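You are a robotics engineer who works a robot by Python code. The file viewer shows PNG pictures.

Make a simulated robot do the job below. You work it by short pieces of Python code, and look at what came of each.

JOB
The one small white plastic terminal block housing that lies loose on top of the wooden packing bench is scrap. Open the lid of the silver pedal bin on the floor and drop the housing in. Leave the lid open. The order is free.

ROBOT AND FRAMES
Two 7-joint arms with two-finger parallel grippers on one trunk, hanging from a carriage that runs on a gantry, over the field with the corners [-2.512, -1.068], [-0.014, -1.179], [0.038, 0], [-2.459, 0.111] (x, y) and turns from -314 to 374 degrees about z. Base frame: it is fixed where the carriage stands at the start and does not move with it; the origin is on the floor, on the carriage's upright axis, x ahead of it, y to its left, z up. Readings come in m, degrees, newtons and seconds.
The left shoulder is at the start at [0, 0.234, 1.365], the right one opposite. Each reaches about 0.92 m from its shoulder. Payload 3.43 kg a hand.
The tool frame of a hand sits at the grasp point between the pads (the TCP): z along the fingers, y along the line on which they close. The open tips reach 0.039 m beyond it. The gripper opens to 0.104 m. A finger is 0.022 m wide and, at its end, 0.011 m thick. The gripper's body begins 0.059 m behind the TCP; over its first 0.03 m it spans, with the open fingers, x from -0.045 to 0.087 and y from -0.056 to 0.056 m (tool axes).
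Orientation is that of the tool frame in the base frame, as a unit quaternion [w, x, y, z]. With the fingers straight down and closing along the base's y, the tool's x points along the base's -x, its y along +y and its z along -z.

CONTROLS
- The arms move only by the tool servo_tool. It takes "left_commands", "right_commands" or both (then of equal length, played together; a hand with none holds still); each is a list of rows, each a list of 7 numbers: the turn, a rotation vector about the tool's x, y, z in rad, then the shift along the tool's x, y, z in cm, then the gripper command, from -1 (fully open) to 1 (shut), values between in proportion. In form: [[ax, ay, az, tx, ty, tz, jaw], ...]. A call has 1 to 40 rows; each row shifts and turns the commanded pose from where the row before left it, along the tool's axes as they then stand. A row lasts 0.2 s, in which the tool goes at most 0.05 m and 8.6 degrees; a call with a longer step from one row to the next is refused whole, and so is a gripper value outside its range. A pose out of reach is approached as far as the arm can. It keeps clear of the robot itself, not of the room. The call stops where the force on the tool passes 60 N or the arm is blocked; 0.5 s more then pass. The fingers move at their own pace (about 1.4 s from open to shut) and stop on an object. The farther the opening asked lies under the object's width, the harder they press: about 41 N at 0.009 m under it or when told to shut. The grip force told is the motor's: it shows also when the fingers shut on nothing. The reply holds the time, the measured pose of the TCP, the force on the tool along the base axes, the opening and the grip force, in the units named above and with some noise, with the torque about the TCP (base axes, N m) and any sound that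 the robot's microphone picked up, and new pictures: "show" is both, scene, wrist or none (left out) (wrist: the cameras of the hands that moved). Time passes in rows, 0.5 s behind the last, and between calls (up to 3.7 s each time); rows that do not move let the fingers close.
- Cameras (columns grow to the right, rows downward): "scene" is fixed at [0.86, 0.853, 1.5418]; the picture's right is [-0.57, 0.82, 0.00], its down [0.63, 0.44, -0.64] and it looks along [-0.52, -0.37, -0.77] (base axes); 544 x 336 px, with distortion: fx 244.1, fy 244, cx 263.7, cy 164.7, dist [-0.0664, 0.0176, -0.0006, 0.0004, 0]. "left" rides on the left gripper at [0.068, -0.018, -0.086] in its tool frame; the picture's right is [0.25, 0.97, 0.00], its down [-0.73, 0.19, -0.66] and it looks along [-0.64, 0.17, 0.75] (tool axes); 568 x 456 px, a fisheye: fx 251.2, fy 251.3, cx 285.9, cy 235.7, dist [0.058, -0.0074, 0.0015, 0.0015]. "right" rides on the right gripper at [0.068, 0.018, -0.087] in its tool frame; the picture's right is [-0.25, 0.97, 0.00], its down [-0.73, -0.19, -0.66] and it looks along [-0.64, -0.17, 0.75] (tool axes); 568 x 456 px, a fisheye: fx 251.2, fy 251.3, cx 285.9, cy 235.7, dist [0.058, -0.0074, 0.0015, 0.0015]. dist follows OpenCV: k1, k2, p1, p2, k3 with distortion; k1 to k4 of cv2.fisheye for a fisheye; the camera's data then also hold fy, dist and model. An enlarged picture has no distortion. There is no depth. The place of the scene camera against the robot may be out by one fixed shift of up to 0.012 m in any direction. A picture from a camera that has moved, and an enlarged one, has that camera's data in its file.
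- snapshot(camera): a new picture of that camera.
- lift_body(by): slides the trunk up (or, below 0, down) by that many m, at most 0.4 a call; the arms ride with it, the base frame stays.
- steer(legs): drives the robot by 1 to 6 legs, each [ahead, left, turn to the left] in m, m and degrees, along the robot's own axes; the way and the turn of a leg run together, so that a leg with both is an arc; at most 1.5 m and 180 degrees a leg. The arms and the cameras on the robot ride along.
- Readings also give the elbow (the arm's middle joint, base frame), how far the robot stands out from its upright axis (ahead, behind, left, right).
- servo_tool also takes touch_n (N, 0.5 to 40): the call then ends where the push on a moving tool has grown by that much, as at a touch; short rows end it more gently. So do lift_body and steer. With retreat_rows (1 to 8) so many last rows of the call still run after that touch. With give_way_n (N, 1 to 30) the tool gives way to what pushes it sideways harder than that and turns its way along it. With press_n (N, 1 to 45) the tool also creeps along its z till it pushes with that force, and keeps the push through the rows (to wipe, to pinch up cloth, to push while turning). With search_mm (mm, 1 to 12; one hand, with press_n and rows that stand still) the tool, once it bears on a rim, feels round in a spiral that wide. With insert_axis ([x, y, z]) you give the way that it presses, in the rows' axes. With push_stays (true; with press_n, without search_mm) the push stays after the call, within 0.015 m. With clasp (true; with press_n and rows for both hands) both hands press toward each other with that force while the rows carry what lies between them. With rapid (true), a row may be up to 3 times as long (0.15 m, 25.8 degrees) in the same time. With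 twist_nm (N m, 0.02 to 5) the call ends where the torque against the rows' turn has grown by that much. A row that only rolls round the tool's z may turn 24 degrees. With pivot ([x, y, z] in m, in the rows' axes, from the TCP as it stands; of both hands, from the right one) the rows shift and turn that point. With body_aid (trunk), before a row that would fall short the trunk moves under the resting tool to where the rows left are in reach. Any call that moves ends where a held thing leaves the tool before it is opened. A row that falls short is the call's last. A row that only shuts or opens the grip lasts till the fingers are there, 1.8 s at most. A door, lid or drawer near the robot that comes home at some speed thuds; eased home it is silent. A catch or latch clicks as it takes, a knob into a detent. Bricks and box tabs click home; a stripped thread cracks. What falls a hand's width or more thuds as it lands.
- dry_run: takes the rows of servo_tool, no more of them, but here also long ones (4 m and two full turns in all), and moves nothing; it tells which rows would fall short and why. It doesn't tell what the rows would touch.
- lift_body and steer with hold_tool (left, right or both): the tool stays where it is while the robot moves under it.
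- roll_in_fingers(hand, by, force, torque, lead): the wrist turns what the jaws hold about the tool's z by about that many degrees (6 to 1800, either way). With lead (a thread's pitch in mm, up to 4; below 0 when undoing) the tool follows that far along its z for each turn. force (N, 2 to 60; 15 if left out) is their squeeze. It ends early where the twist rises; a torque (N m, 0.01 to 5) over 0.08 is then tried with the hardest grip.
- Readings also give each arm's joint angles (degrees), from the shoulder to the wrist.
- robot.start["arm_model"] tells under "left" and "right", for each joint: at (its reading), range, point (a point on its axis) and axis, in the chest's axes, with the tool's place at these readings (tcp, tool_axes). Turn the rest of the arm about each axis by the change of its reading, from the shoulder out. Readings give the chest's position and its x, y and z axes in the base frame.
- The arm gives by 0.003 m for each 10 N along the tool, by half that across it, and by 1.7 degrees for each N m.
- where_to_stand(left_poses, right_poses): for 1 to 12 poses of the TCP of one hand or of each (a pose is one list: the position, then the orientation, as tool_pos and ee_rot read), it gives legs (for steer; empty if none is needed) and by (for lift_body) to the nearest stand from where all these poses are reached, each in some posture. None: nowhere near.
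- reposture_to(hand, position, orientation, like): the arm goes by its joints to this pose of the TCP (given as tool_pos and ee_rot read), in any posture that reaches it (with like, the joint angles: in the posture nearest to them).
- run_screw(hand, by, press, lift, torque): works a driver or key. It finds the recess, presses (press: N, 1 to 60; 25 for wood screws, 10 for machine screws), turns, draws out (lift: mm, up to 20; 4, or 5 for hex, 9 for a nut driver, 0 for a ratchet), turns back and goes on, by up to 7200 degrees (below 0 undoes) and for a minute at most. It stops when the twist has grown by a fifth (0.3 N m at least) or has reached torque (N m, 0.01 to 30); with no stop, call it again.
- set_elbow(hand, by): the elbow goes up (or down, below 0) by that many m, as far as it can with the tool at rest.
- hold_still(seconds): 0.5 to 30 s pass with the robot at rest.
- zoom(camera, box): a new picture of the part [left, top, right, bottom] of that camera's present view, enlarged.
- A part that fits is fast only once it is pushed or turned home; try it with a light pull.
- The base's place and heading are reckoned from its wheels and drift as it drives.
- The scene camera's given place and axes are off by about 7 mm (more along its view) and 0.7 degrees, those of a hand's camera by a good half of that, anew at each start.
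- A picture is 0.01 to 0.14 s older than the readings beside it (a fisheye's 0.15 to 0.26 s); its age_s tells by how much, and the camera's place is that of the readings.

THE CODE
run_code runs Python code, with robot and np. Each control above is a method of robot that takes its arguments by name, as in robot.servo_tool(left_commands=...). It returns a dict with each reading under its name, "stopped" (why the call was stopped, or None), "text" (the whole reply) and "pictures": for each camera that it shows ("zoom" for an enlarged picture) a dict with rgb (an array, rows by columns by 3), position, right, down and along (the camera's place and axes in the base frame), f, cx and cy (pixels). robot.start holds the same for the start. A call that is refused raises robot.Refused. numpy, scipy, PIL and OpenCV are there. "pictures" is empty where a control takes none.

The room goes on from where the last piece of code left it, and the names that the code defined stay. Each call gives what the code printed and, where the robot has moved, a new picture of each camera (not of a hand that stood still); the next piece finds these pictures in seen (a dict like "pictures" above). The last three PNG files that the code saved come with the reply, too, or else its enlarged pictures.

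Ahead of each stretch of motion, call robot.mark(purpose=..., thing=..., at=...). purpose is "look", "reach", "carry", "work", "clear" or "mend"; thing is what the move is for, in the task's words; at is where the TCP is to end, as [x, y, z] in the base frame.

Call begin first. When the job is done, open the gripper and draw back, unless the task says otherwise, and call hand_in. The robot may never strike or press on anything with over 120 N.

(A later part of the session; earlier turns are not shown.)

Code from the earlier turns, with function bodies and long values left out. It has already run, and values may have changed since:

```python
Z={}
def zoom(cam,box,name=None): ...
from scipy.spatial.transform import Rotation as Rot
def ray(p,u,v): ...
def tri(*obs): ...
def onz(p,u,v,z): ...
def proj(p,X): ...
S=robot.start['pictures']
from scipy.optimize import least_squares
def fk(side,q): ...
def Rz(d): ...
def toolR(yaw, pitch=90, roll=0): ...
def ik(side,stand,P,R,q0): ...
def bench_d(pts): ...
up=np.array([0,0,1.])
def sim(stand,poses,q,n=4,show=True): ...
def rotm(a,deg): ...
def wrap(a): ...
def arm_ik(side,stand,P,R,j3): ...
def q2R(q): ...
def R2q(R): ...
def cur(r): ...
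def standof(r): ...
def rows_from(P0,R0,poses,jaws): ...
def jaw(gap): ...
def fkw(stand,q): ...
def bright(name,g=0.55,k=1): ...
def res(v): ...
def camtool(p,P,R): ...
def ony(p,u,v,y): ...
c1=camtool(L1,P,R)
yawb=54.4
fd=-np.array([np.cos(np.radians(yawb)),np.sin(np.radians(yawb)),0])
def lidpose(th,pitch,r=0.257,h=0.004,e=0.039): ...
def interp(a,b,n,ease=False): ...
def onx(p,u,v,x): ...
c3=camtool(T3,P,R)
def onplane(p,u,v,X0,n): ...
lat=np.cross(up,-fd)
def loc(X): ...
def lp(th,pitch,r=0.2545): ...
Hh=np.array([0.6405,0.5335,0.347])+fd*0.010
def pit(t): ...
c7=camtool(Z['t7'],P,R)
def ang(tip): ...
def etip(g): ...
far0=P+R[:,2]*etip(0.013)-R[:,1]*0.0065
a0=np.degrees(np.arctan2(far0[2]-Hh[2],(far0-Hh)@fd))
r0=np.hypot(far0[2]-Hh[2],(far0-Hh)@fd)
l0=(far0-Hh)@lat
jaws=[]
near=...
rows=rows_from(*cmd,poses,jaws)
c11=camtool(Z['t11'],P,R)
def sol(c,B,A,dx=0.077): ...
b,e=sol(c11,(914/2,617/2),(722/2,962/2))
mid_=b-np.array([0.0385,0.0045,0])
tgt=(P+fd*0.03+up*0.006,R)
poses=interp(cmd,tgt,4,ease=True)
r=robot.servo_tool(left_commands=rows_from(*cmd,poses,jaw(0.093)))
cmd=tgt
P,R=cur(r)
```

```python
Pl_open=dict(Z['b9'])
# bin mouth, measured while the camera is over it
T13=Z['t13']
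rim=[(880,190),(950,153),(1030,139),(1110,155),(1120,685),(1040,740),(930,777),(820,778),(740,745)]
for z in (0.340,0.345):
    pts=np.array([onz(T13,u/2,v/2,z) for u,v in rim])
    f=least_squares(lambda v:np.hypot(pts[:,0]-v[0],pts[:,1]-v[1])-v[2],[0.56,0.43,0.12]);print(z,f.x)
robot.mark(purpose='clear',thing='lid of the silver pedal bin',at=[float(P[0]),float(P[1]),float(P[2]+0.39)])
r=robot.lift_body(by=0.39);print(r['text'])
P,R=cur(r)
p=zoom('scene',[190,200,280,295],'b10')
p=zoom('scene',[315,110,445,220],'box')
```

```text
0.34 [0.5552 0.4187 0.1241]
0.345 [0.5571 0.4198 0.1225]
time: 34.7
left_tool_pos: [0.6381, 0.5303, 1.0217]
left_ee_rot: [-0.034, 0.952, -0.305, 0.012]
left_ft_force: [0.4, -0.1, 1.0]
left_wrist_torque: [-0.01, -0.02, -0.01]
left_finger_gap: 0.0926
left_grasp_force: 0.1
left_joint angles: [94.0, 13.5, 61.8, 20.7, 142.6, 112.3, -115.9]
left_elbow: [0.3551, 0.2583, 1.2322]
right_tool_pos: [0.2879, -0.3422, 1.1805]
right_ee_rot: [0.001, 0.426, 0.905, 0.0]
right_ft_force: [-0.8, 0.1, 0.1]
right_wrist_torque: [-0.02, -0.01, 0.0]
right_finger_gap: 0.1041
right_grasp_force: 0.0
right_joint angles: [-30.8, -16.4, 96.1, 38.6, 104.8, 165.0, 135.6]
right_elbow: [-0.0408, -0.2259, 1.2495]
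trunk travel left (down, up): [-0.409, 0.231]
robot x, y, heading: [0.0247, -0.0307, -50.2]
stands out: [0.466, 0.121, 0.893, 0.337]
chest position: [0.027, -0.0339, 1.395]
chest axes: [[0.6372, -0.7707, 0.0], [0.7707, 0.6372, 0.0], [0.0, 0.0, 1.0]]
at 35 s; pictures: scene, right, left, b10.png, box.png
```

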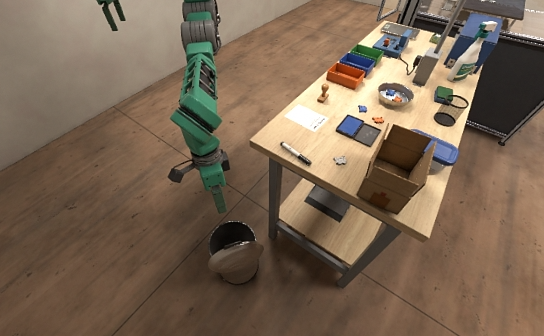

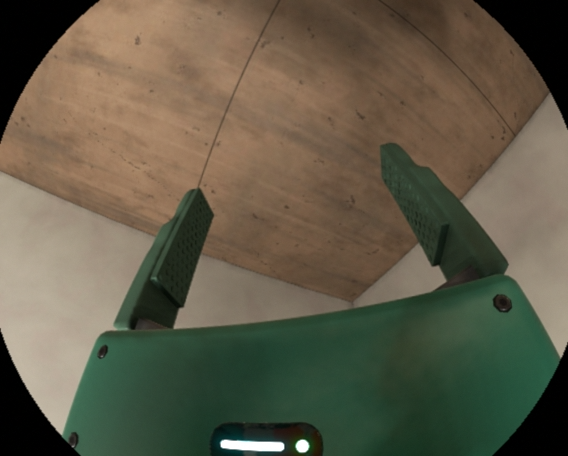

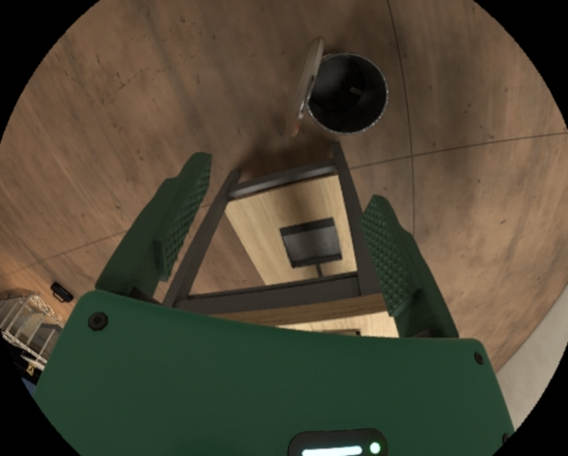

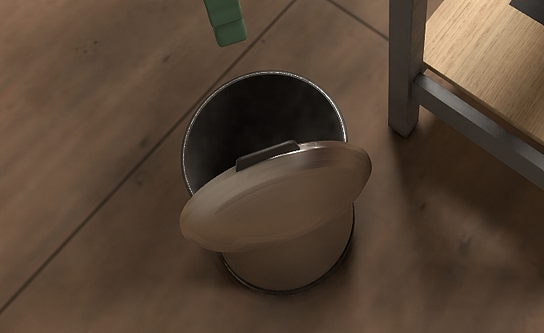

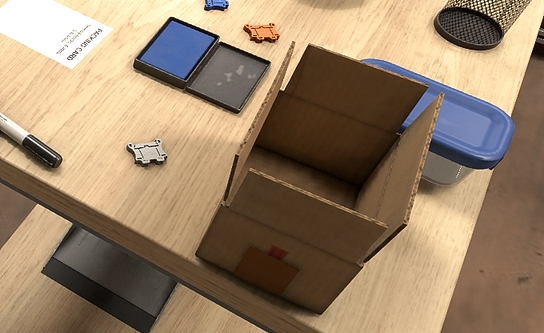

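```python
B=Z['box']
c=onz(B,195,255,0.9);print(c,onz(B,320,315,0.9))
for z in (0.98,1.0,1.02,1.04): print(z,onz(B,222,207,z))
for z in (1.04,1.07,1.1): print(z,onz(B,236,155,z),onz(B,293,41,z))
SH=Z['sh']
out=[(199,137),(216,133),(305,121),(324,120),(329,130),(349,179),(346,183),(329,187),(335,199),(311,201),(280,207),(256,210),(232,198),(222,166)]
for uv in out: print(uv,onz(SH,*uv,0.908))
st=(0.027,-0.034,-24,1.395)
for yaw in (125,135,145):
    for j3 in (30,60,90):
        o=arm_ik('left',st,[0.265,0.755,0.93],toolR(yaw),j3)
        print(yaw,j3,None if o is None else np.round(o[0]))
```

```text
[0.3589 0.8539 0.9   ] [0.3548 0.9822 0.9   ]
0.98 [0.3533 0.8547 0.98  ]
1.0 [0.3713 0.8546 1.    ]
1.02 [0.3894 0.8546 1.02  ]
1.04 [0.4074 0.8545 1.04  ]
1.04 [0.3419 0.8439 1.04  ] [0.1495 0.8385 1.04  ]
1.07 [0.3728 0.8445 1.07  ] [0.1919 0.8394 1.07  ]
1.1 [0.4038 0.845  1.1   ] [0.2344 0.8402 1.1   ]
(199, 137) [0.2618 0.7299 0.908 ]
(216, 133) [0.2571 0.7336 0.908 ]
(305, 121) [0.2362 0.7546 0.908 ]
(324, 120) [0.2323 0.7594 0.908 ]
(329, 130) [0.2354 0.7623 0.908 ]
(349, 179) [0.2511 0.7756 0.908 ]
(346, 183) [0.2531 0.7755 0.908 ]
(329, 187) [0.2577 0.7718 0.908 ]
(335, 199) [0.2613 0.7753 0.908 ]
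(311, 201) [0.2663 0.7695 0.908 ]
(280, 207) [0.2741 0.7627 0.908 ]
(256, 210) [0.2795 0.7571 0.908 ]
(232, 198) [0.2792 0.749  0.908 ]
(222, 166) [0.2688 0.741  0.908 ]
125 30 [ 100.   23.   30.   38.  144.  110. -167.]
125 60 [ 100.   28.   60.  -14.  154.   88. -157.]
125 90 None
135 30 [ 100.   23.   30.   38.  144.  110. -157.]
135 60 [ 100.   28.   60.  -14.  154.   88. -147.]
135 90 None
145 30 [ 100.   23.   30.   38.  144.  110. -147.]
145 60 [ 100.   28.   60.  -14.  154.   88. -137.]
145 90 None
at 35 s; pictures: none, as the robot has not moved
```

```python
robot.mark(purpose='reach',thing='white terminal block housing',at=[0.256,0.753,0.93])
r=robot.steer(legs=[[0,0,24]]);print(r['text'])
P,R=cur(r)
L2=robot.snapshot(camera='left')['pictures']['left']
uv=proj(L2,[0.256,0.753,0.908]);print(uv)
```

```text
time: 36.4
left_tool_pos: [0.3574, 0.7304, 1.0212]
left_ee_rot: [-0.035, 0.994, -0.101, 0.005]
left_ft_force: [0.0, -0.2, -0.5]
left_wrist_torque: [0.05, 0.0, 0.02]
left_finger_gap: 0.0926
left_grasp_force: 0.0
left_joint angles: [94.0, 13.5, 61.7, 20.7, 142.6, 112.3, -115.9]
left_elbow: [0.2115, 0.3647, 1.2325]
right_tool_pos: [0.3913, -0.2077, 1.1804]
right_ee_rot: [0.002, 0.229, 0.973, 0.0]
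right_ft_force: [-0.6, -0.4, 0.5]
right_wrist_torque: [0.04, 0.01, 0.02]
right_finger_gap: 0.1041
right_grasp_force: 0.1
right_joint angles: [-30.9, -16.4, 96.2, 38.5, 104.7, 165.0, 135.6]
right_elbow: [0.0414, -0.2361, 1.2515]
trunk travel left (down, up): [-0.409, 0.231]
robot x, y, heading: [0.0281, -0.0347, -26.5]
stands out: [0.466, 0.121, 0.893, 0.337]
chest position: [0.0271, -0.0341, 1.3951]
chest axes: [[0.8957, -0.4446, 0.0001], [0.4446, 0.8957, -0.0001], [-0.0001, 0.0001, 1.0]]
[266.7435 233.7838]
at 36 s; pictures: scene, right, left
```

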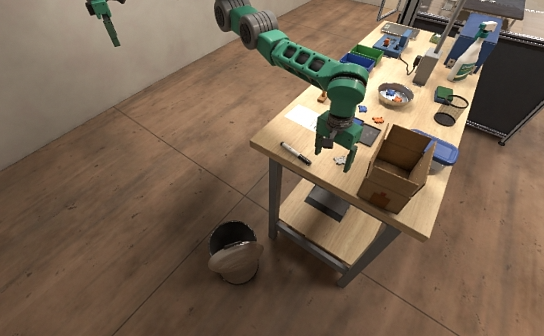

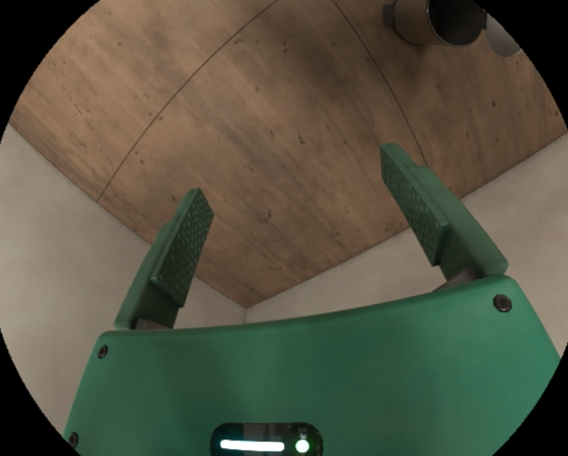

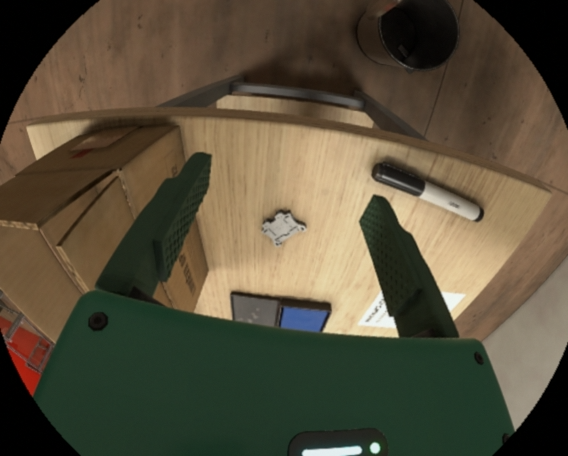

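```python
p=zoom('left',[248,192,320,264],'h1');bright('h1',g=1,k=2)
Ph1,Rh1=P.copy(),R.copy()
p=zoom('scene',[300,110,400,190],'hs')
```

```text
at 36 s; pictures: h1.png, hs.png
```

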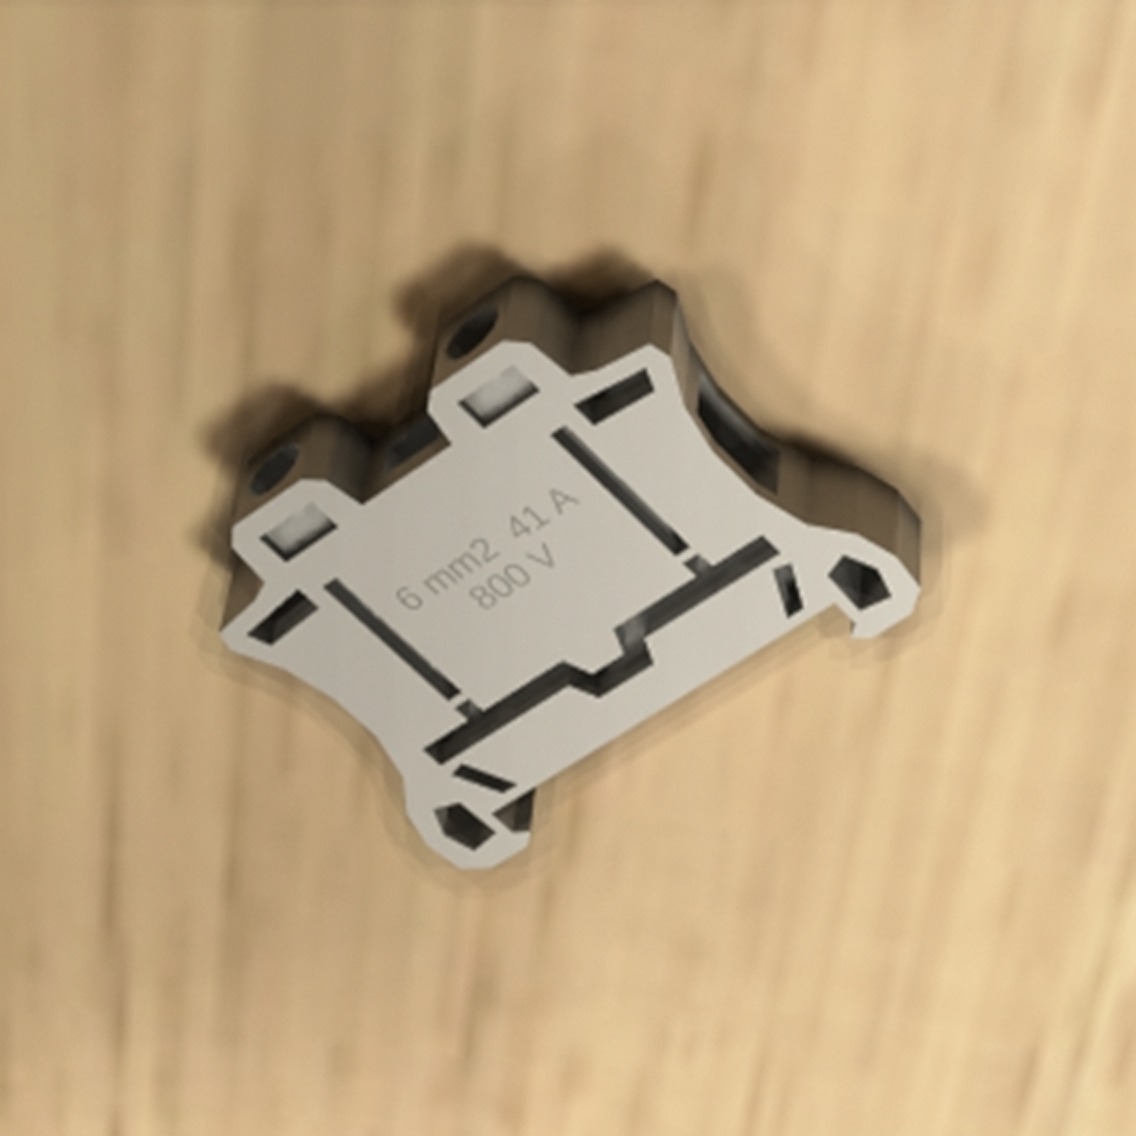

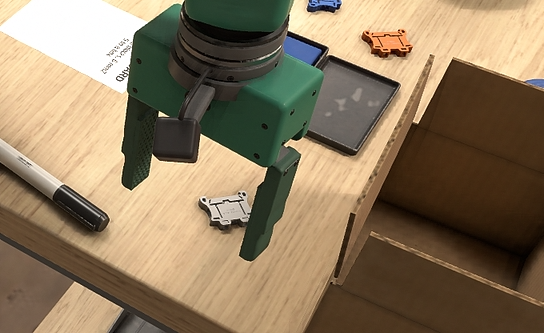

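```python
H1=Z['h1']
print(tri((H1,860/2,582/2),(SH,208,143)),tri((H1,464/2,826/2),(SH,317,128)))
print(tri((H1,860/2,582/2),(Z['lh'],322,493)),tri((H1,464/2,826/2),(Z['lh'],382,466)))
# camera in tool frame: nominal + correction fitted to finger corners
camN=dict(position=np.array([0.068,-0.018,-0.086]))
Rs=[camtool(S['left'],np.array(robot.start['left_tool_pos']),q2R(robot.start['left_ee_rot'])),c1,c3,c7,c11]
Rc=Rot.from_matrix([np.array([c['right'],c['down'],c['along']]).T for c in Rs]).mean().as_matrix()
pc=np.mean([c['position'] for c in Rs],0);print(pc,Rc)
def tcam(z,v=np.zeros(6)):
    q={k:z[k] for k in z if k in('f','fy','cx','cy','dist','model')};M=Rot.from_rotvec(v[3:]).as_matrix()@Rc
    q.update(position=pc+v[:3],right=M[:,0],down=M[:,1],along=M[:,2]);return q
# (picture, gap, finger side, x side, end: tip 0 / base 1, pixel)
F=[('f',.0535,-1,1,0,(313,172)),('f',.0535,1,1,0,(818,298)),('f',.0535,1,-1,0,(742,445)),('f',.0535,1,1,1,(1003,858)),('f',.0535,1,-1,1,(865,990)),('f',.0535,-1,1,1,(168,700)),('f',.0535,-1,-1,1,(143,886)),
   ('t3',.0192,-1,1,0,(419,627)),('t3',.0192,1,1,0,(662,686)),('t3',.0192,1,-1,0,(585,875)),
   ('t13',.0926,-1,1,0,(318,616)),('t13',.0926,-1,-1,0,(312,735)),('t13',.0926,1,1,0,(872,752)),('t13',.0926,1,-1,0,(819,848)),('t13',.0926,-1,1,1,(138,920)),('t13',.0926,-1,-1,1,(152,1056)),('t13',.0926,1,1,1,(1032,1100))]
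def resc(v):
    o=[]
    for n,g,fs,xs,end,uv in F:
        X=np.array([xs*v[9],fs*(g/2+v[8]),0.039-(0.104-g)*v[6]-end*v[7]])
        o+=list((proj(tcam(Z[n],v[:6]),X)-np.array(uv)/2)/Z[n]['f']*0.13/0.0006)
    return np.r_[o,v[:3]/0.003,v[3:6]/0.005,(v[9]-0.0105)/0.0005]
fit=least_squares(resc,np.r_[np.zeros(6),0.22,0.05,0,0.011],x_scale=0.001);print(fit.x,np.round(fit.fun,1))
CV=fit.x[:6]
def wcam(z,P,R):
    q=tcam(z,CV);q['position']=P+R@q['position']
    for k in('right','down','along'): q[k]=R@q[k]
    return q
H1c=wcam(H1,Ph1,Rh1);LHc=wcam(Z['lh'],np.array(robot.start['left_tool_pos']),q2R(robot.start['left_ee_rot']))
print(tri((H1c,860/2,582/2),(LHc,322,493)),tri((H1c,464/2,826/2),(LHc,382,466)))
for z in (0.9,0.905,0.91): print(z,onz(H1c,860/2,582/2,z),onz(H1c,464/2,826/2,z),onz(H1c,475/2,357/2,z),onz(H1c,268/2,497/2,z))
```

```text
(array([0.2128, 0.7175, 0.8478]), [0.0072, 0.0072]) (array([0.1699, 0.7474, 0.8343]), [0.0041, 0.0041])
(array([0.273 , 0.7169, 0.9163]), [0.0003, 0.0003]) (array([0.248 , 0.7413, 0.9152]), [0.0007, 0.0007])
[ 0.0687 -0.0171 -0.0868] [[ 0.2529 -0.7294 -0.6356]
 [ 0.9675  0.1906  0.1662]
 [-0.0001 -0.657   0.7539]]
[ 0.0018 -0.0048 -0.0003  0.0074 -0.0038 -0.0083  0.1792  0.0697  0.001
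  0.0104] [ 0.3  0.5 -0.4  0.4  0.3 -0.2 -0.4 -1.9 -0.3  0.8 -1.   0.4 -0.6  0.1
  0.3  0.5 -0.4  0.4 -0.1 -0.5  0.6  0.2  0.1 -1.2 -0.2  1.1 -0.4 -0.3
  0.   1.1  0.2  0.9  1.9 -2.3  0.6 -1.6 -0.1  1.5 -0.8 -1.7 -0.2]
(array([0.2684, 0.7202, 0.907 ]), [0.0012, 0.0012]) (array([0.2421, 0.7457, 0.9057]), [0.0012, 0.0012])
0.9 [0.2644 0.7194 0.9   ] [0.2385 0.7455 0.9   ] [0.28   0.7464 0.9   ] [0.2668 0.76   0.9   ]
0.905 [0.2683 0.7197 0.905 ] [0.243  0.7452 0.905 ] [0.2836 0.7461 0.905 ] [0.2707 0.7594 0.905 ]
0.91 [0.2722 0.72   0.91  ] [0.2476 0.7448 0.91  ] [0.2871 0.7457 0.91  ] [0.2745 0.7587 0.91  ]
at 36 s; pictures: none, as the robot has not moved
```

```python
cmd=(P.copy(),R.copy())
preh=(np.array([0.267,0.7425,0.962]),toolR(135))
poses=interp(cmd,preh,8,ease=True)
rows=rows_from(*cmd,poses,jaw(0.048))
print(robot.dry_run(left_commands=rows)['text'])
robot.mark(purpose='reach',thing='white terminal block housing',at=[0.267,0.7425,0.93])
r=robot.servo_tool(left_commands=rows);print(r['text'])
cmd=preh;P,R=cur(r);print(P-cmd[0],np.degrees(Rot.from_matrix(cmd[1].T@R).as_rotvec()))
p=zoom('left',[225,95,375,245],'h2');bright('h2',g=1,k=2);Ph2,Rh2=P.copy(),R.copy()
p=zoom('scene',[300,110,400,190],'hs')
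```

```text
every row is in reach
time: 38.5
left_tool_pos: [0.265, 0.7421, 0.9617]
left_ee_rot: [0.002, 0.924, -0.382, -0.003]
left_ft_force: [0.3, -0.9, 0.3]
left_wrist_torque: [-0.02, 0.02, 0.0]
left_finger_gap: 0.048
left_grasp_force: 0.1
left_joint angles: [103.0, 14.3, 57.0, 17.4, 145.4, 107.6, -155.9]
left_elbow: [0.1819, 0.3763, 1.2233]
right_tool_pos: [0.3912, -0.2075, 1.1805]
right_ee_rot: [0.001, 0.229, 0.973, 0.0]
right_ft_force: [0.1, -0.4, 0.6]
right_wrist_torque: [0.0, 0.0, -0.01]
right_finger_gap: 0.1041
right_grasp_force: 0.0
right_joint angles: [-30.8, -16.4, 96.2, 38.5, 104.8, 165.0, 135.6]
right_elbow: [0.0414, -0.2361, 1.2515]
left joints allow a turn about the tool's z of: [20.0, -330.0]
trunk travel left (down, up): [-0.409, 0.231]
robot x, y, heading: [0.0281, -0.0346, -26.5]
stands out: [0.466, 0.193, 0.865, 0.337]
chest position: [0.0274, -0.0337, 1.3955]
chest axes: [[0.8959, -0.4442, 0.0], [0.4442, 0.8959, 0.0], [0.0, 0.0, 1.0]]
[-0.002  -0.0004 -0.0003] [-0.3433 -0.2299 -0.0776]
at 39 s; pictures: scene, left, h2.png, hs.png
```

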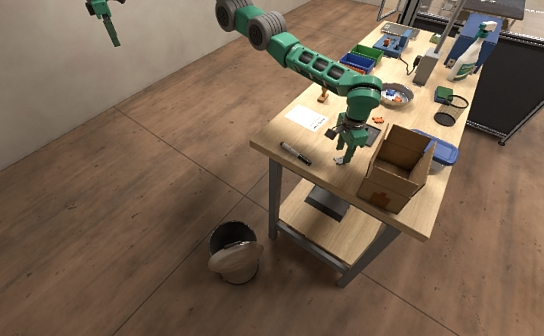

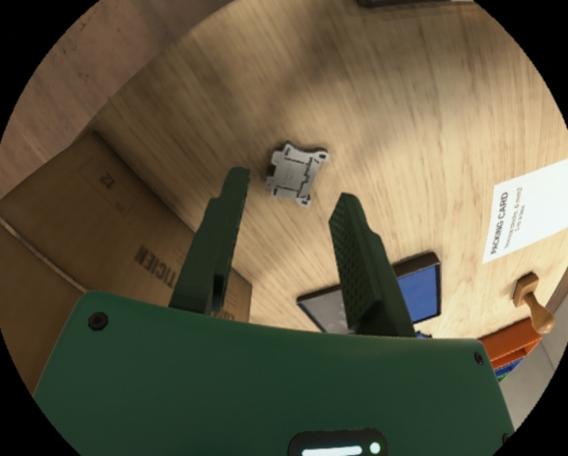

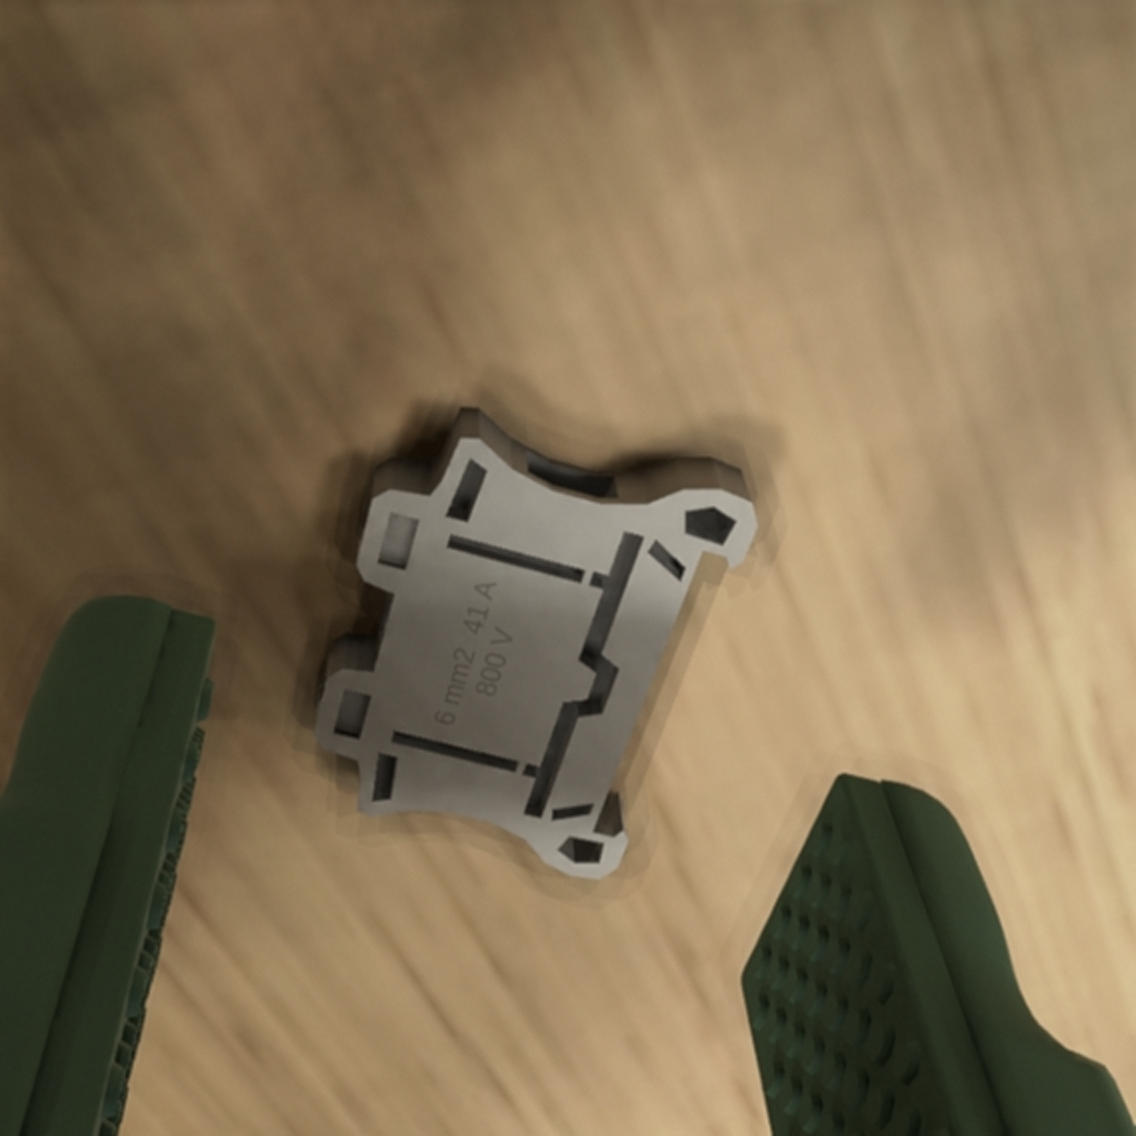

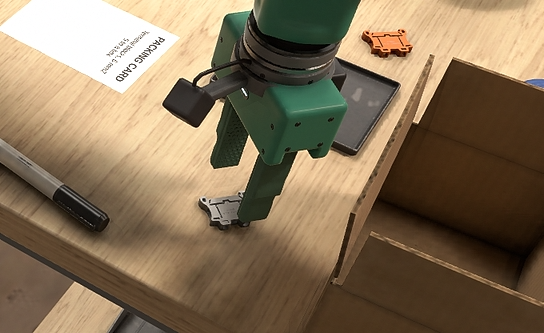

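```python
H2c=wcam(Z['h2'],Ph2,Rh2)
pairs=dict(hole1=((860,582),(710,525)),hole2=((464,826),(582,850)),win1=((499,396),(399,540)),win2=((299,531),(351,714)),slot1=((560,432),(452,541)),slot2=((331,584),(397,737)),corner=((655,346),(468,438)),foot=((660,281),(470,407)))
Xs={}
for k,(a,b) in pairs.items():
    X,e=tri((H1c,a[0]/2,a[1]/2),(H2c,b[0]/2,b[1]/2));Xs[k]=X;print(k,X,e,R.T@(X-P))
for z in (0.902,0.906,0.91):
    pts=[onz(H2c,u/2,v/2,z) for u,v in [(700,556),(607,795),(368,535),(320,712),(756,520),(625,850)]]
    print(z,[np.round(R.T@(X-P),4)[:2] for X in pts])
print('tips',onx(tcam(Z['h2'],CV),215/2,618/2,0.0104),onx(tcam(Z['h2'],CV),840/2,773/2,0.0104),onx(tcam(Z['h2'],CV),741/2,980/2,-0.0104))
```

```text
hole1 [0.2641 0.7197 0.9   ] [0.0004, 0.0004] [0.0154 0.0161 0.0617]
hole2 [0.239  0.7458 0.9011] [0.0005, 0.0005] [-0.0207  0.0154  0.0608]
win1 [0.2774 0.745  0.9009] [0.0004, 0.0004] [ 0.007  -0.0112  0.0607]
win2 [0.2648 0.7581 0.9014] [0.0005, 0.0005] [-0.0112 -0.0115  0.0603]
slot1 [0.2749 0.7408 0.9009] [0.0004, 0.0004] [ 0.0082 -0.0065  0.0608]
slot2 [0.2599 0.7559 0.9006] [0.0004, 0.0004] [-0.0131 -0.0065  0.0611]
corner [0.2822 0.735  0.9002] [0.0004, 0.0004] [ 0.0174 -0.0075  0.0613]
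foot [0.2818 0.7351 0.892 ] [0.0003, 0.0003] [ 0.0171 -0.0073  0.0696]
0.902 [array([0.0128, 0.0156]), array([-0.0137,  0.0155]), array([ 0.0068, -0.0142]), array([-0.0121, -0.0146]), array([0.0173, 0.0193]), array([-0.0195,  0.0195])]
0.906 [array([0.0144, 0.0146]), array([-0.0114,  0.0145]), array([ 0.0085, -0.0144]), array([-0.0098, -0.0148]), array([0.0188, 0.0182]), array([-0.0171,  0.0183])]
0.91 [array([0.0159, 0.0136]), array([-0.0091,  0.0135]), array([ 0.0102, -0.0146]), array([-0.0076, -0.015 ]), array([0.0202, 0.017 ]), array([-0.0146,  0.0172])]
tips [ 0.0104 -0.0254  0.0298] [0.0104 0.0252 0.0299] [-0.0104  0.0248  0.0285]
at 39 s; pictures: none, as the robot has not moved
```

```python
dxy=R@np.array([-0.0008,0.0008,0]);dxy[2]=0
zs=[0.955,0.948,0.941,0.935,0.930,0.926,0.923,0.921,0.919,0.917,0.915,0.913]
poses=[(np.array([*(cmd[0][:2]+dxy[:2]),z]),cmd[1]) for z in zs]
robot.mark(purpose='reach',thing='white terminal block housing',at=[0.265,0.742,0.919])
r=robot.servo_tool(left_commands=rows_from(*cmd,poses,jaw(0.042)),touch_n=3.0);print(r['text'])
P,R=cur(r)
p=zoom('left',[225,125,375,275],'h3');bright('h3',g=0.8,k=2)
```

```text
time: 40.9
left_tool_pos: [0.2659, 0.7426, 0.9282]
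left_ee_rot: [0.002, 0.924, -0.382, -0.003]
left_ft_force: [0.3, -1.0, 1.7]
left_wrist_torque: [0.01, -0.01, -0.02]
left_finger_gap: 0.0421
left_grasp_force: 0.1
left_joint angles: [102.9, 16.4, 51.2, 17.2, 147.9, 102.4, -153.4]
left_elbow: [0.1805, 0.3819, 1.213]
right_tool_pos: [0.3912, -0.2073, 1.1805]
right_ee_rot: [0.001, 0.229, 0.973, 0.0]
right_ft_force: [0.5, 0.0, -0.1]
right_wrist_torque: [0.0, -0.01, 0.0]
right_finger_gap: 0.1041
right_grasp_force: 0.0
right_joint angles: [-30.8, -16.4, 96.3, 38.4, 104.7, 165.0, 135.6]
right_elbow: [0.0414, -0.2361, 1.2515]
left joints allow a turn about the tool's z of: [20.0, -330.0]
trunk travel left (down, up): [-0.409, 0.231]
robot x, y, heading: [0.0281, -0.0346, -26.5]
stands out: [0.466, 0.194, 0.866, 0.337]
chest position: [0.0274, -0.0336, 1.3954]
chest axes: [[0.8959, -0.4442, 0.0], [0.4442, 0.8959, 0.0], [0.0, 0.0, 1.0]]
stopped in row 8 (left hand): the force on the tool changed by as much as was asked; the commanded pose now lies on the row's line, as far along as the tool got
at 41 s; pictures: scene, left, h3.png
```

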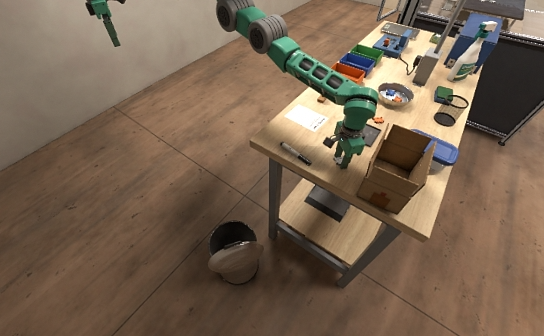

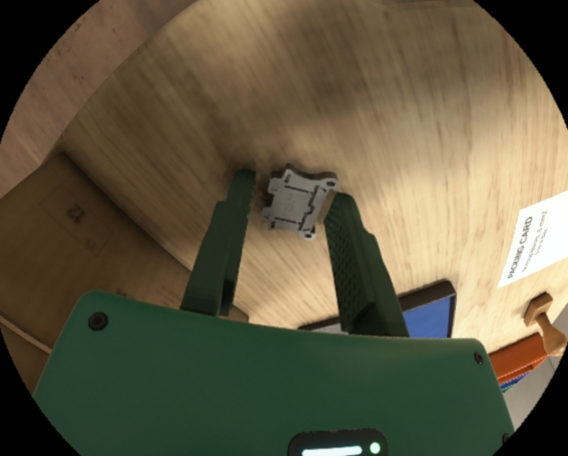

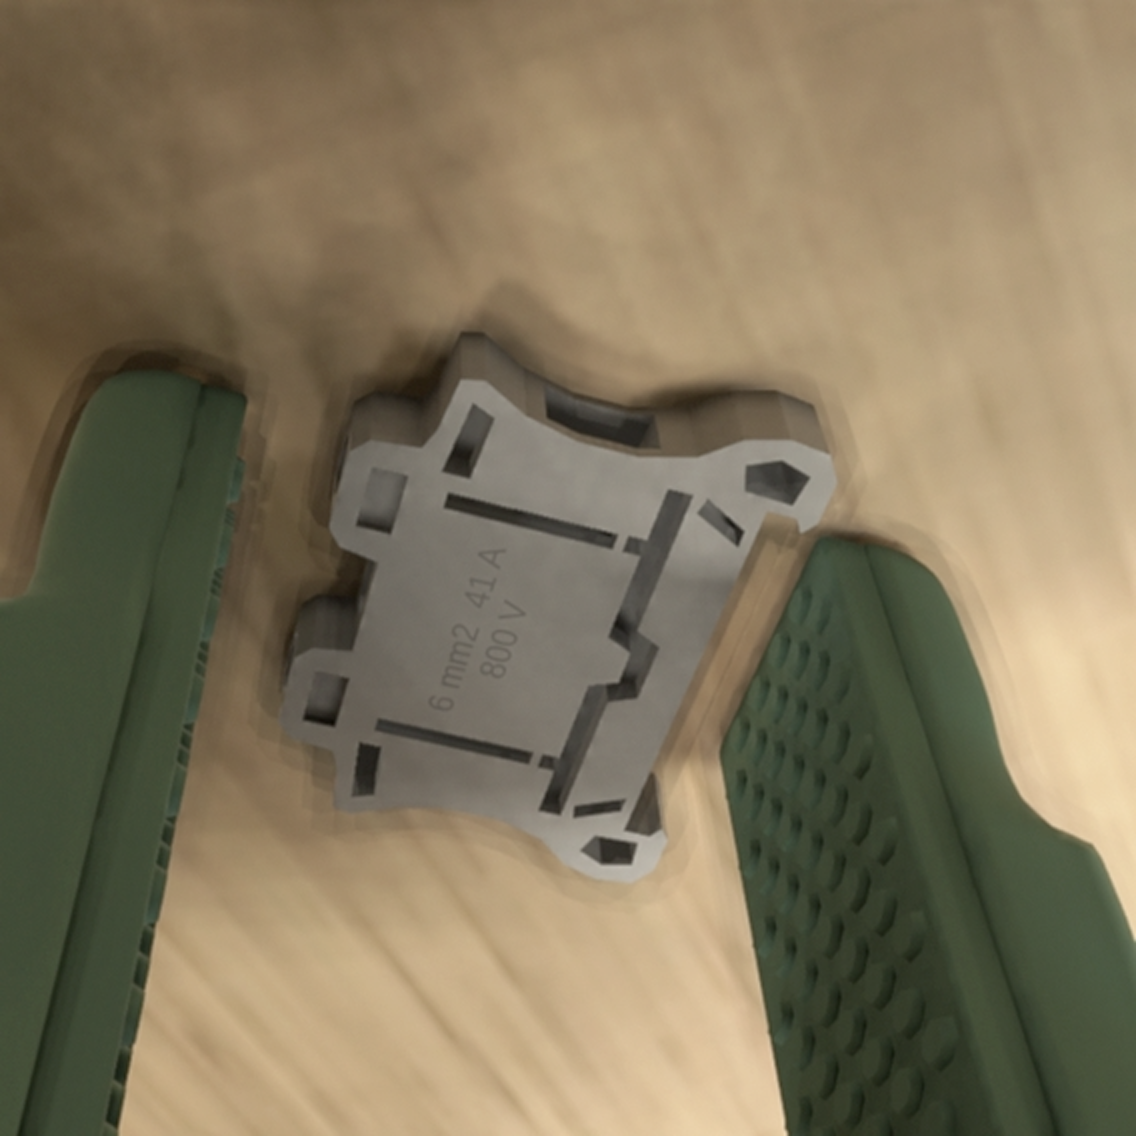

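```python
H3c=wcam(Z['h3'],P,R)
for k,a,b in [('hole1',(710,525),(777,482)),('hole2',(582,850),(609,851)),('win1',(399,540),(382,500)),('corner',(468,438),(473,380)),('foot',(470,407),(473,333))]:
    X,e=tri((H2c,a[0]/2,a[1]/2),(H3c,b[0]/2,b[1]/2));print(k,X,e,R.T@(X-P))
for z in (0.901,0.908):
    print(z,[np.round(R.T@(onz(H3c,u/2,v/2,z)-P),4)[:2] for u,v in [(764,513),(652,774),(340,490),(283,705),(800,530),(664,833)]])
```

```text
hole1 [0.2654 0.7201 0.903 ] [0.0002, 0.0002] [0.0156 0.0162 0.0252]
hole2 [0.2422 0.7451 0.9065] [0.0004, 0.0004] [-0.0185  0.0148  0.0219]
win1 [0.2791 0.7446 0.9054] [0.0005, 0.0005] [ 0.008  -0.0109  0.0227]
corner [0.2831 0.7351 0.9033] [0.0003, 0.0003] [ 0.0176 -0.007   0.0248]
foot [0.2831 0.735  0.896 ] [0.0004, 0.0004] [ 0.0177 -0.007   0.0321]
0.901 [array([0.0118, 0.0167]), array([-0.014,  0.017]), array([ 0.0054, -0.0141]), array([-0.0151, -0.0143]), array([0.0112, 0.0199]), array([-0.0199,  0.0202])]
0.908 [array([0.0154, 0.0144]), array([-0.0088,  0.0146]), array([ 0.0094, -0.0146]), array([-0.0098, -0.0148]), array([0.0148, 0.0173]), array([-0.0144,  0.0176])]
at 41 s; pictures: none, as the robot has not moved
```

```python
robot.mark(purpose='reach',thing='white terminal block housing',at=[float(P[0]),float(P[1]),float(P[2]-0.002)])
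rows=[[0,0,0,0,0,0,jaw(0.035)],[0,0,0,0,0,0.2,jaw(0.031)],[0,0,0,0,0,0,jaw(0.022)]]
r=robot.servo_tool(left_commands=rows);print(r['text'])
P,R=cur(r)
p=zoom('left',[225,125,375,275],'h4');bright('h4',g=0.8,k=2)
```

```text
time: 42.9
left_tool_pos: [0.2665, 0.7437, 0.9272]
left_ee_rot: [0.002, 0.924, -0.382, -0.003]
left_ft_force: [0.5, -0.3, 0.3]
left_wrist_torque: [0.03, 0.01, -0.01]
left_finger_gap: 0.0293
left_grasp_force: 25.0
left_joint angles: [102.9, 16.5, 50.9, 17.2, 147.9, 102.3, -153.3]
left_elbow: [0.1805, 0.3819, 1.213]
right_tool_pos: [0.3912, -0.2074, 1.1805]
right_ee_rot: [0.001, 0.229, 0.973, 0.0]
right_ft_force: [-0.3, 0.4, 0.5]
right_wrist_torque: [0.03, -0.04, 0.01]
right_finger_gap: 0.1041
right_grasp_force: 0.1
right_joint angles: [-30.8, -16.4, 96.3, 38.4, 104.7, 165.0, 135.6]
right_elbow: [0.0406, -0.2376, 1.2493]
left joints allow a turn about the tool's z of: [20.0, -330.0]
trunk travel left (down, up): [-0.409, 0.231]
robot x, y, heading: [0.0281, -0.0346, -26.5]
stands out: [0.466, 0.194, 0.866, 0.337]
chest position: [0.0274, -0.0337, 1.3955]
chest axes: [[0.8959, -0.4442, 0.0], [0.4442, 0.8959, 0.0], [0.0, 0.0, 1.0]]
at 43 s; pictures: scene, left, h4.png
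```

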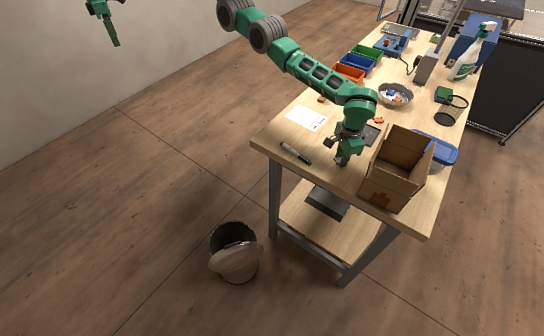

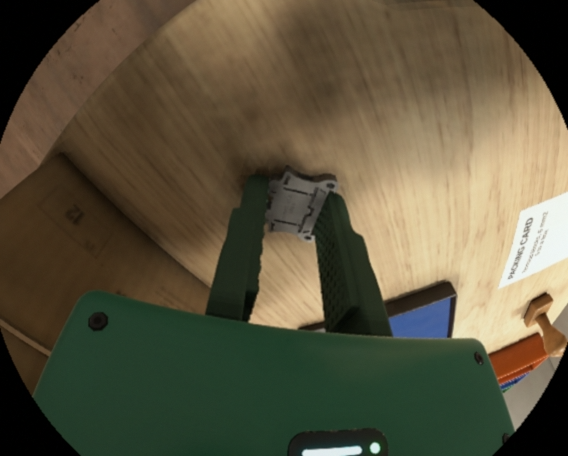

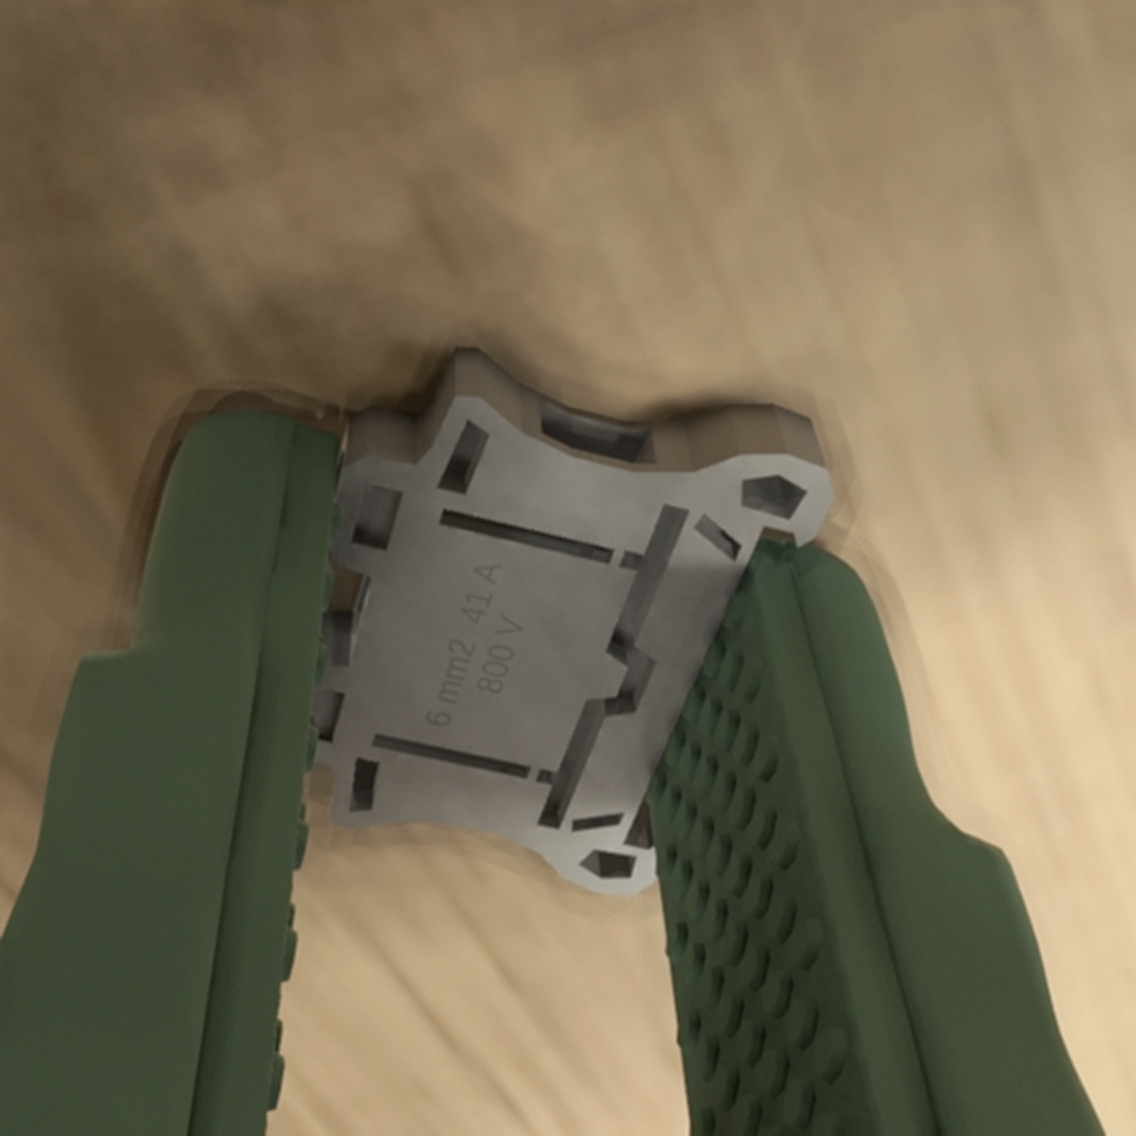

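```python
print('corner',onz(wcam(L2,Ph1,Rh1),551,190,0.9))
from scipy.interpolate import CubicSpline
cmd=(P.copy(),R.copy())
tiltaz=np.radians(72)
axis=np.array([np.sin(tiltaz),-np.cos(tiltaz),0])
Rd=Rot.from_rotvec(axis*np.radians(14)).as_matrix()@toolR(135);print(Rd[:,2])
Pd=np.array([0.546,0.404,0.40]);dz=0.34
way=np.array([P,P+[0.004,-0.005,0.04],[0.32,0.69,1.0],[0.43,0.575,0.985],[0.515,0.465,0.89],Pd+[0,0,dz]])
dd=np.r_[0,np.cumsum(np.linalg.norm(np.diff(way,axis=0),axis=1))];cs=CubicSpline(dd/dd[-1],way)
N=20;u=np.linspace(0,1,N+1)[1:];u=u*u*(3-2*u)*0.8+u*0.2
rv=Rot.from_matrix(R.T@Rd).as_rotvec()
poses=[(cs(s),R@Rot.from_rotvec(rv*np.clip((s-0.15)/0.85,0,1)).as_matrix()) for s in u]
st=(0.0274,-0.0337,-26.4,1.3955);q=np.array(r['left_joint angles'])
for Pp,Rp in poses:
    q,e,pts=ik('left',st,Pp,Rp,q);print(np.round(Pp,3),np.round(q),round(e,1),round(bench_d(pts),3))
for j3 in (20,50,85):
    o=arm_ik('left',st,*poses[-1],j3)
    if o is None: print(j3,None);continue
    pts=fkw(st,o[0])[2];print(j3,np.round(o[0]),[round(bench_d(pts-[0,0,z]),3) for z in np.linspace(0,dz,6)])
rows=rows_from(*cmd,poses,jaw(0.022))
print(np.max(np.linalg.norm(np.array(rows)[:,3:6],axis=1)),robot.dry_run(left_commands=rows)['text'])
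```

```text
corner [0.3625 0.4277 0.9   ]
[ 0.0748  0.2301 -0.9703]
[0.265 0.745 0.939] [ 103.   16.   52.   17.  147.  104. -154.] 0.0 0.039
[0.266 0.743 0.955] [ 103.   15.   56.   17.  146.  107. -155.] 0.0 0.055
[0.274 0.736 0.973] [ 102.   12.   60.   18.  144.  110. -156.] 0.0 0.073
[0.289 0.72  0.987] [ 100.    8.   65.   20.  142.  113. -156.] 0.0 0.087
[0.312 0.698 0.998] [  97.    2.   70.   23.  141.  116. -154.] 0.0 0.098
[0.339 0.672 1.004] [  94.   -4.   74.   27.  140.  117. -151.] 0.0 0.104
[0.366 0.644 1.004] [  89.  -10.   76.   31.  140.  117. -148.] 0.0 0.105
[0.394 0.615 1.   ] [  85.  -15.   78.   35.  140.  116. -143.] 0.0 0.106
[0.421 0.585 0.99 ] [  80.  -19.   78.   39.  141.  114. -137.] 0.0 0.109
[0.447 0.555 0.974] [  76.  -22.   77.   42.  141.  111. -130.] 0.0 0.114
[0.471 0.526 0.954] [  71.  -23.   74.   44.  142.  107. -124.] 0.0 0.123
[0.491 0.498 0.929] [  66.  -24.   71.   44.  143.  103. -117.] 0.0 0.135
[0.509 0.474 0.901] [  62.  -23.   68.   44.  145.   98. -110.] 0.0 0.149
[0.523 0.453 0.872] [  59.  -22.   64.   43.  146.   93. -104.] 0.0 0.161
[0.533 0.436 0.843] [ 56. -20.  60.  42. 146.  88. -98.] 0.0 0.169
[0.54  0.423 0.814] [ 54. -17.  56.  40. 147.  83. -94.] 0.0 0.175
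[0.544 0.414 0.788] [ 52. -14.  52.  38. 148.  78. -90.] 0.0 0.175
[0.546 0.409 0.766] [ 51. -12.  48.  36. 148.  74. -86.] 0.0 0.168
[0.546 0.405 0.75 ] [ 51. -10.  45.  34. 149.  71. -84.] 0.0 0.162
[0.546 0.404 0.74 ] [ 50.  -8.  43.  33. 149.  69. -83.] 0.0 0.159
20 [ 50.  -1.  20.  54. 147.  76. -86.] [np.float64(0.154), np.float64(0.131), np.float64(0.129), np.float64(0.144), np.float64(0.183), np.float64(0.225)]
50 [ 50.  -9.  50.  25. 149.  67. -81.] [np.float64(0.161), np.float64(0.134), np.float64(0.129), np.float64(0.136), np.float64(0.166), np.float64(0.202)]
85 None
4.295719707193302 every row is in reach
at 43 s; pictures: scene
```

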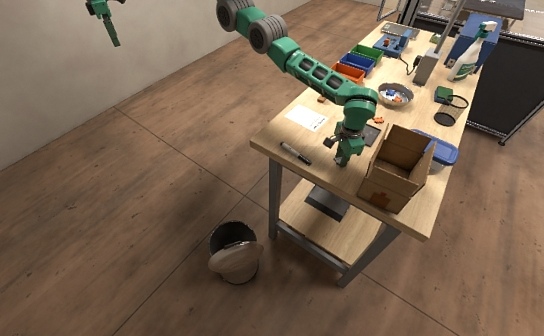

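```python
robot.mark(purpose='carry',thing='white terminal block housing',at=[float(x) for x in Pd])
r=robot.servo_tool(left_commands=rows);print(r['text'])
cmd=poses[-1];P,R=cur(r);print(P-cmd[0])
p=zoom('left',[200,40,420,260],'d1');bright('d1',g=0.7,k=2)
p=zoom('scene',[170,100,330,295],'d2')
```

```text
time: 47.4
left_tool_pos: [0.5452, 0.4029, 0.7404]
left_ee_rot: [-0.122, 0.918, -0.379, -0.007]
left_ft_force: [-0.3, 0.7, -0.5]
left_wrist_torque: [0.0, -0.01, 0.01]
left_finger_gap: 0.0293
left_grasp_force: 24.5
left_joint angles: [50.4, -7.8, 41.6, 34.0, 149.2, 68.9, -82.4]
left_elbow: [0.2245, 0.2153, 1.1219]
right_tool_pos: [0.3912, -0.2074, 1.1805]
right_ee_rot: [0.001, 0.229, 0.973, 0.0]
right_ft_force: [0.0, 0.2, -1.2]
right_wrist_torque: [0.01, 0.01, -0.01]
right_finger_gap: 0.1041
right_grasp_force: 0.0
right_joint angles: [-30.8, -16.4, 95.8, 39.0, 105.0, 164.8, 135.8]
right_elbow: [0.0406, -0.2376, 1.2493]
left joints allow a turn about the tool's z of: [90.0, -250.0]
trunk travel left (down, up): [-0.409, 0.231]
robot x, y, heading: [0.0281, -0.0346, -26.5]
stands out: [0.466, 0.122, 0.666, 0.337]
chest position: [0.0285, -0.0336, 1.3967]
chest axes: [[0.8959, -0.4442, 0.0], [0.4442, 0.8959, 0.0], [0.0, 0.0, 1.0]]
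[-0.0008 -0.0011  0.0004]
at 47 s; pictures: scene, left, d1.png, d2.png
```

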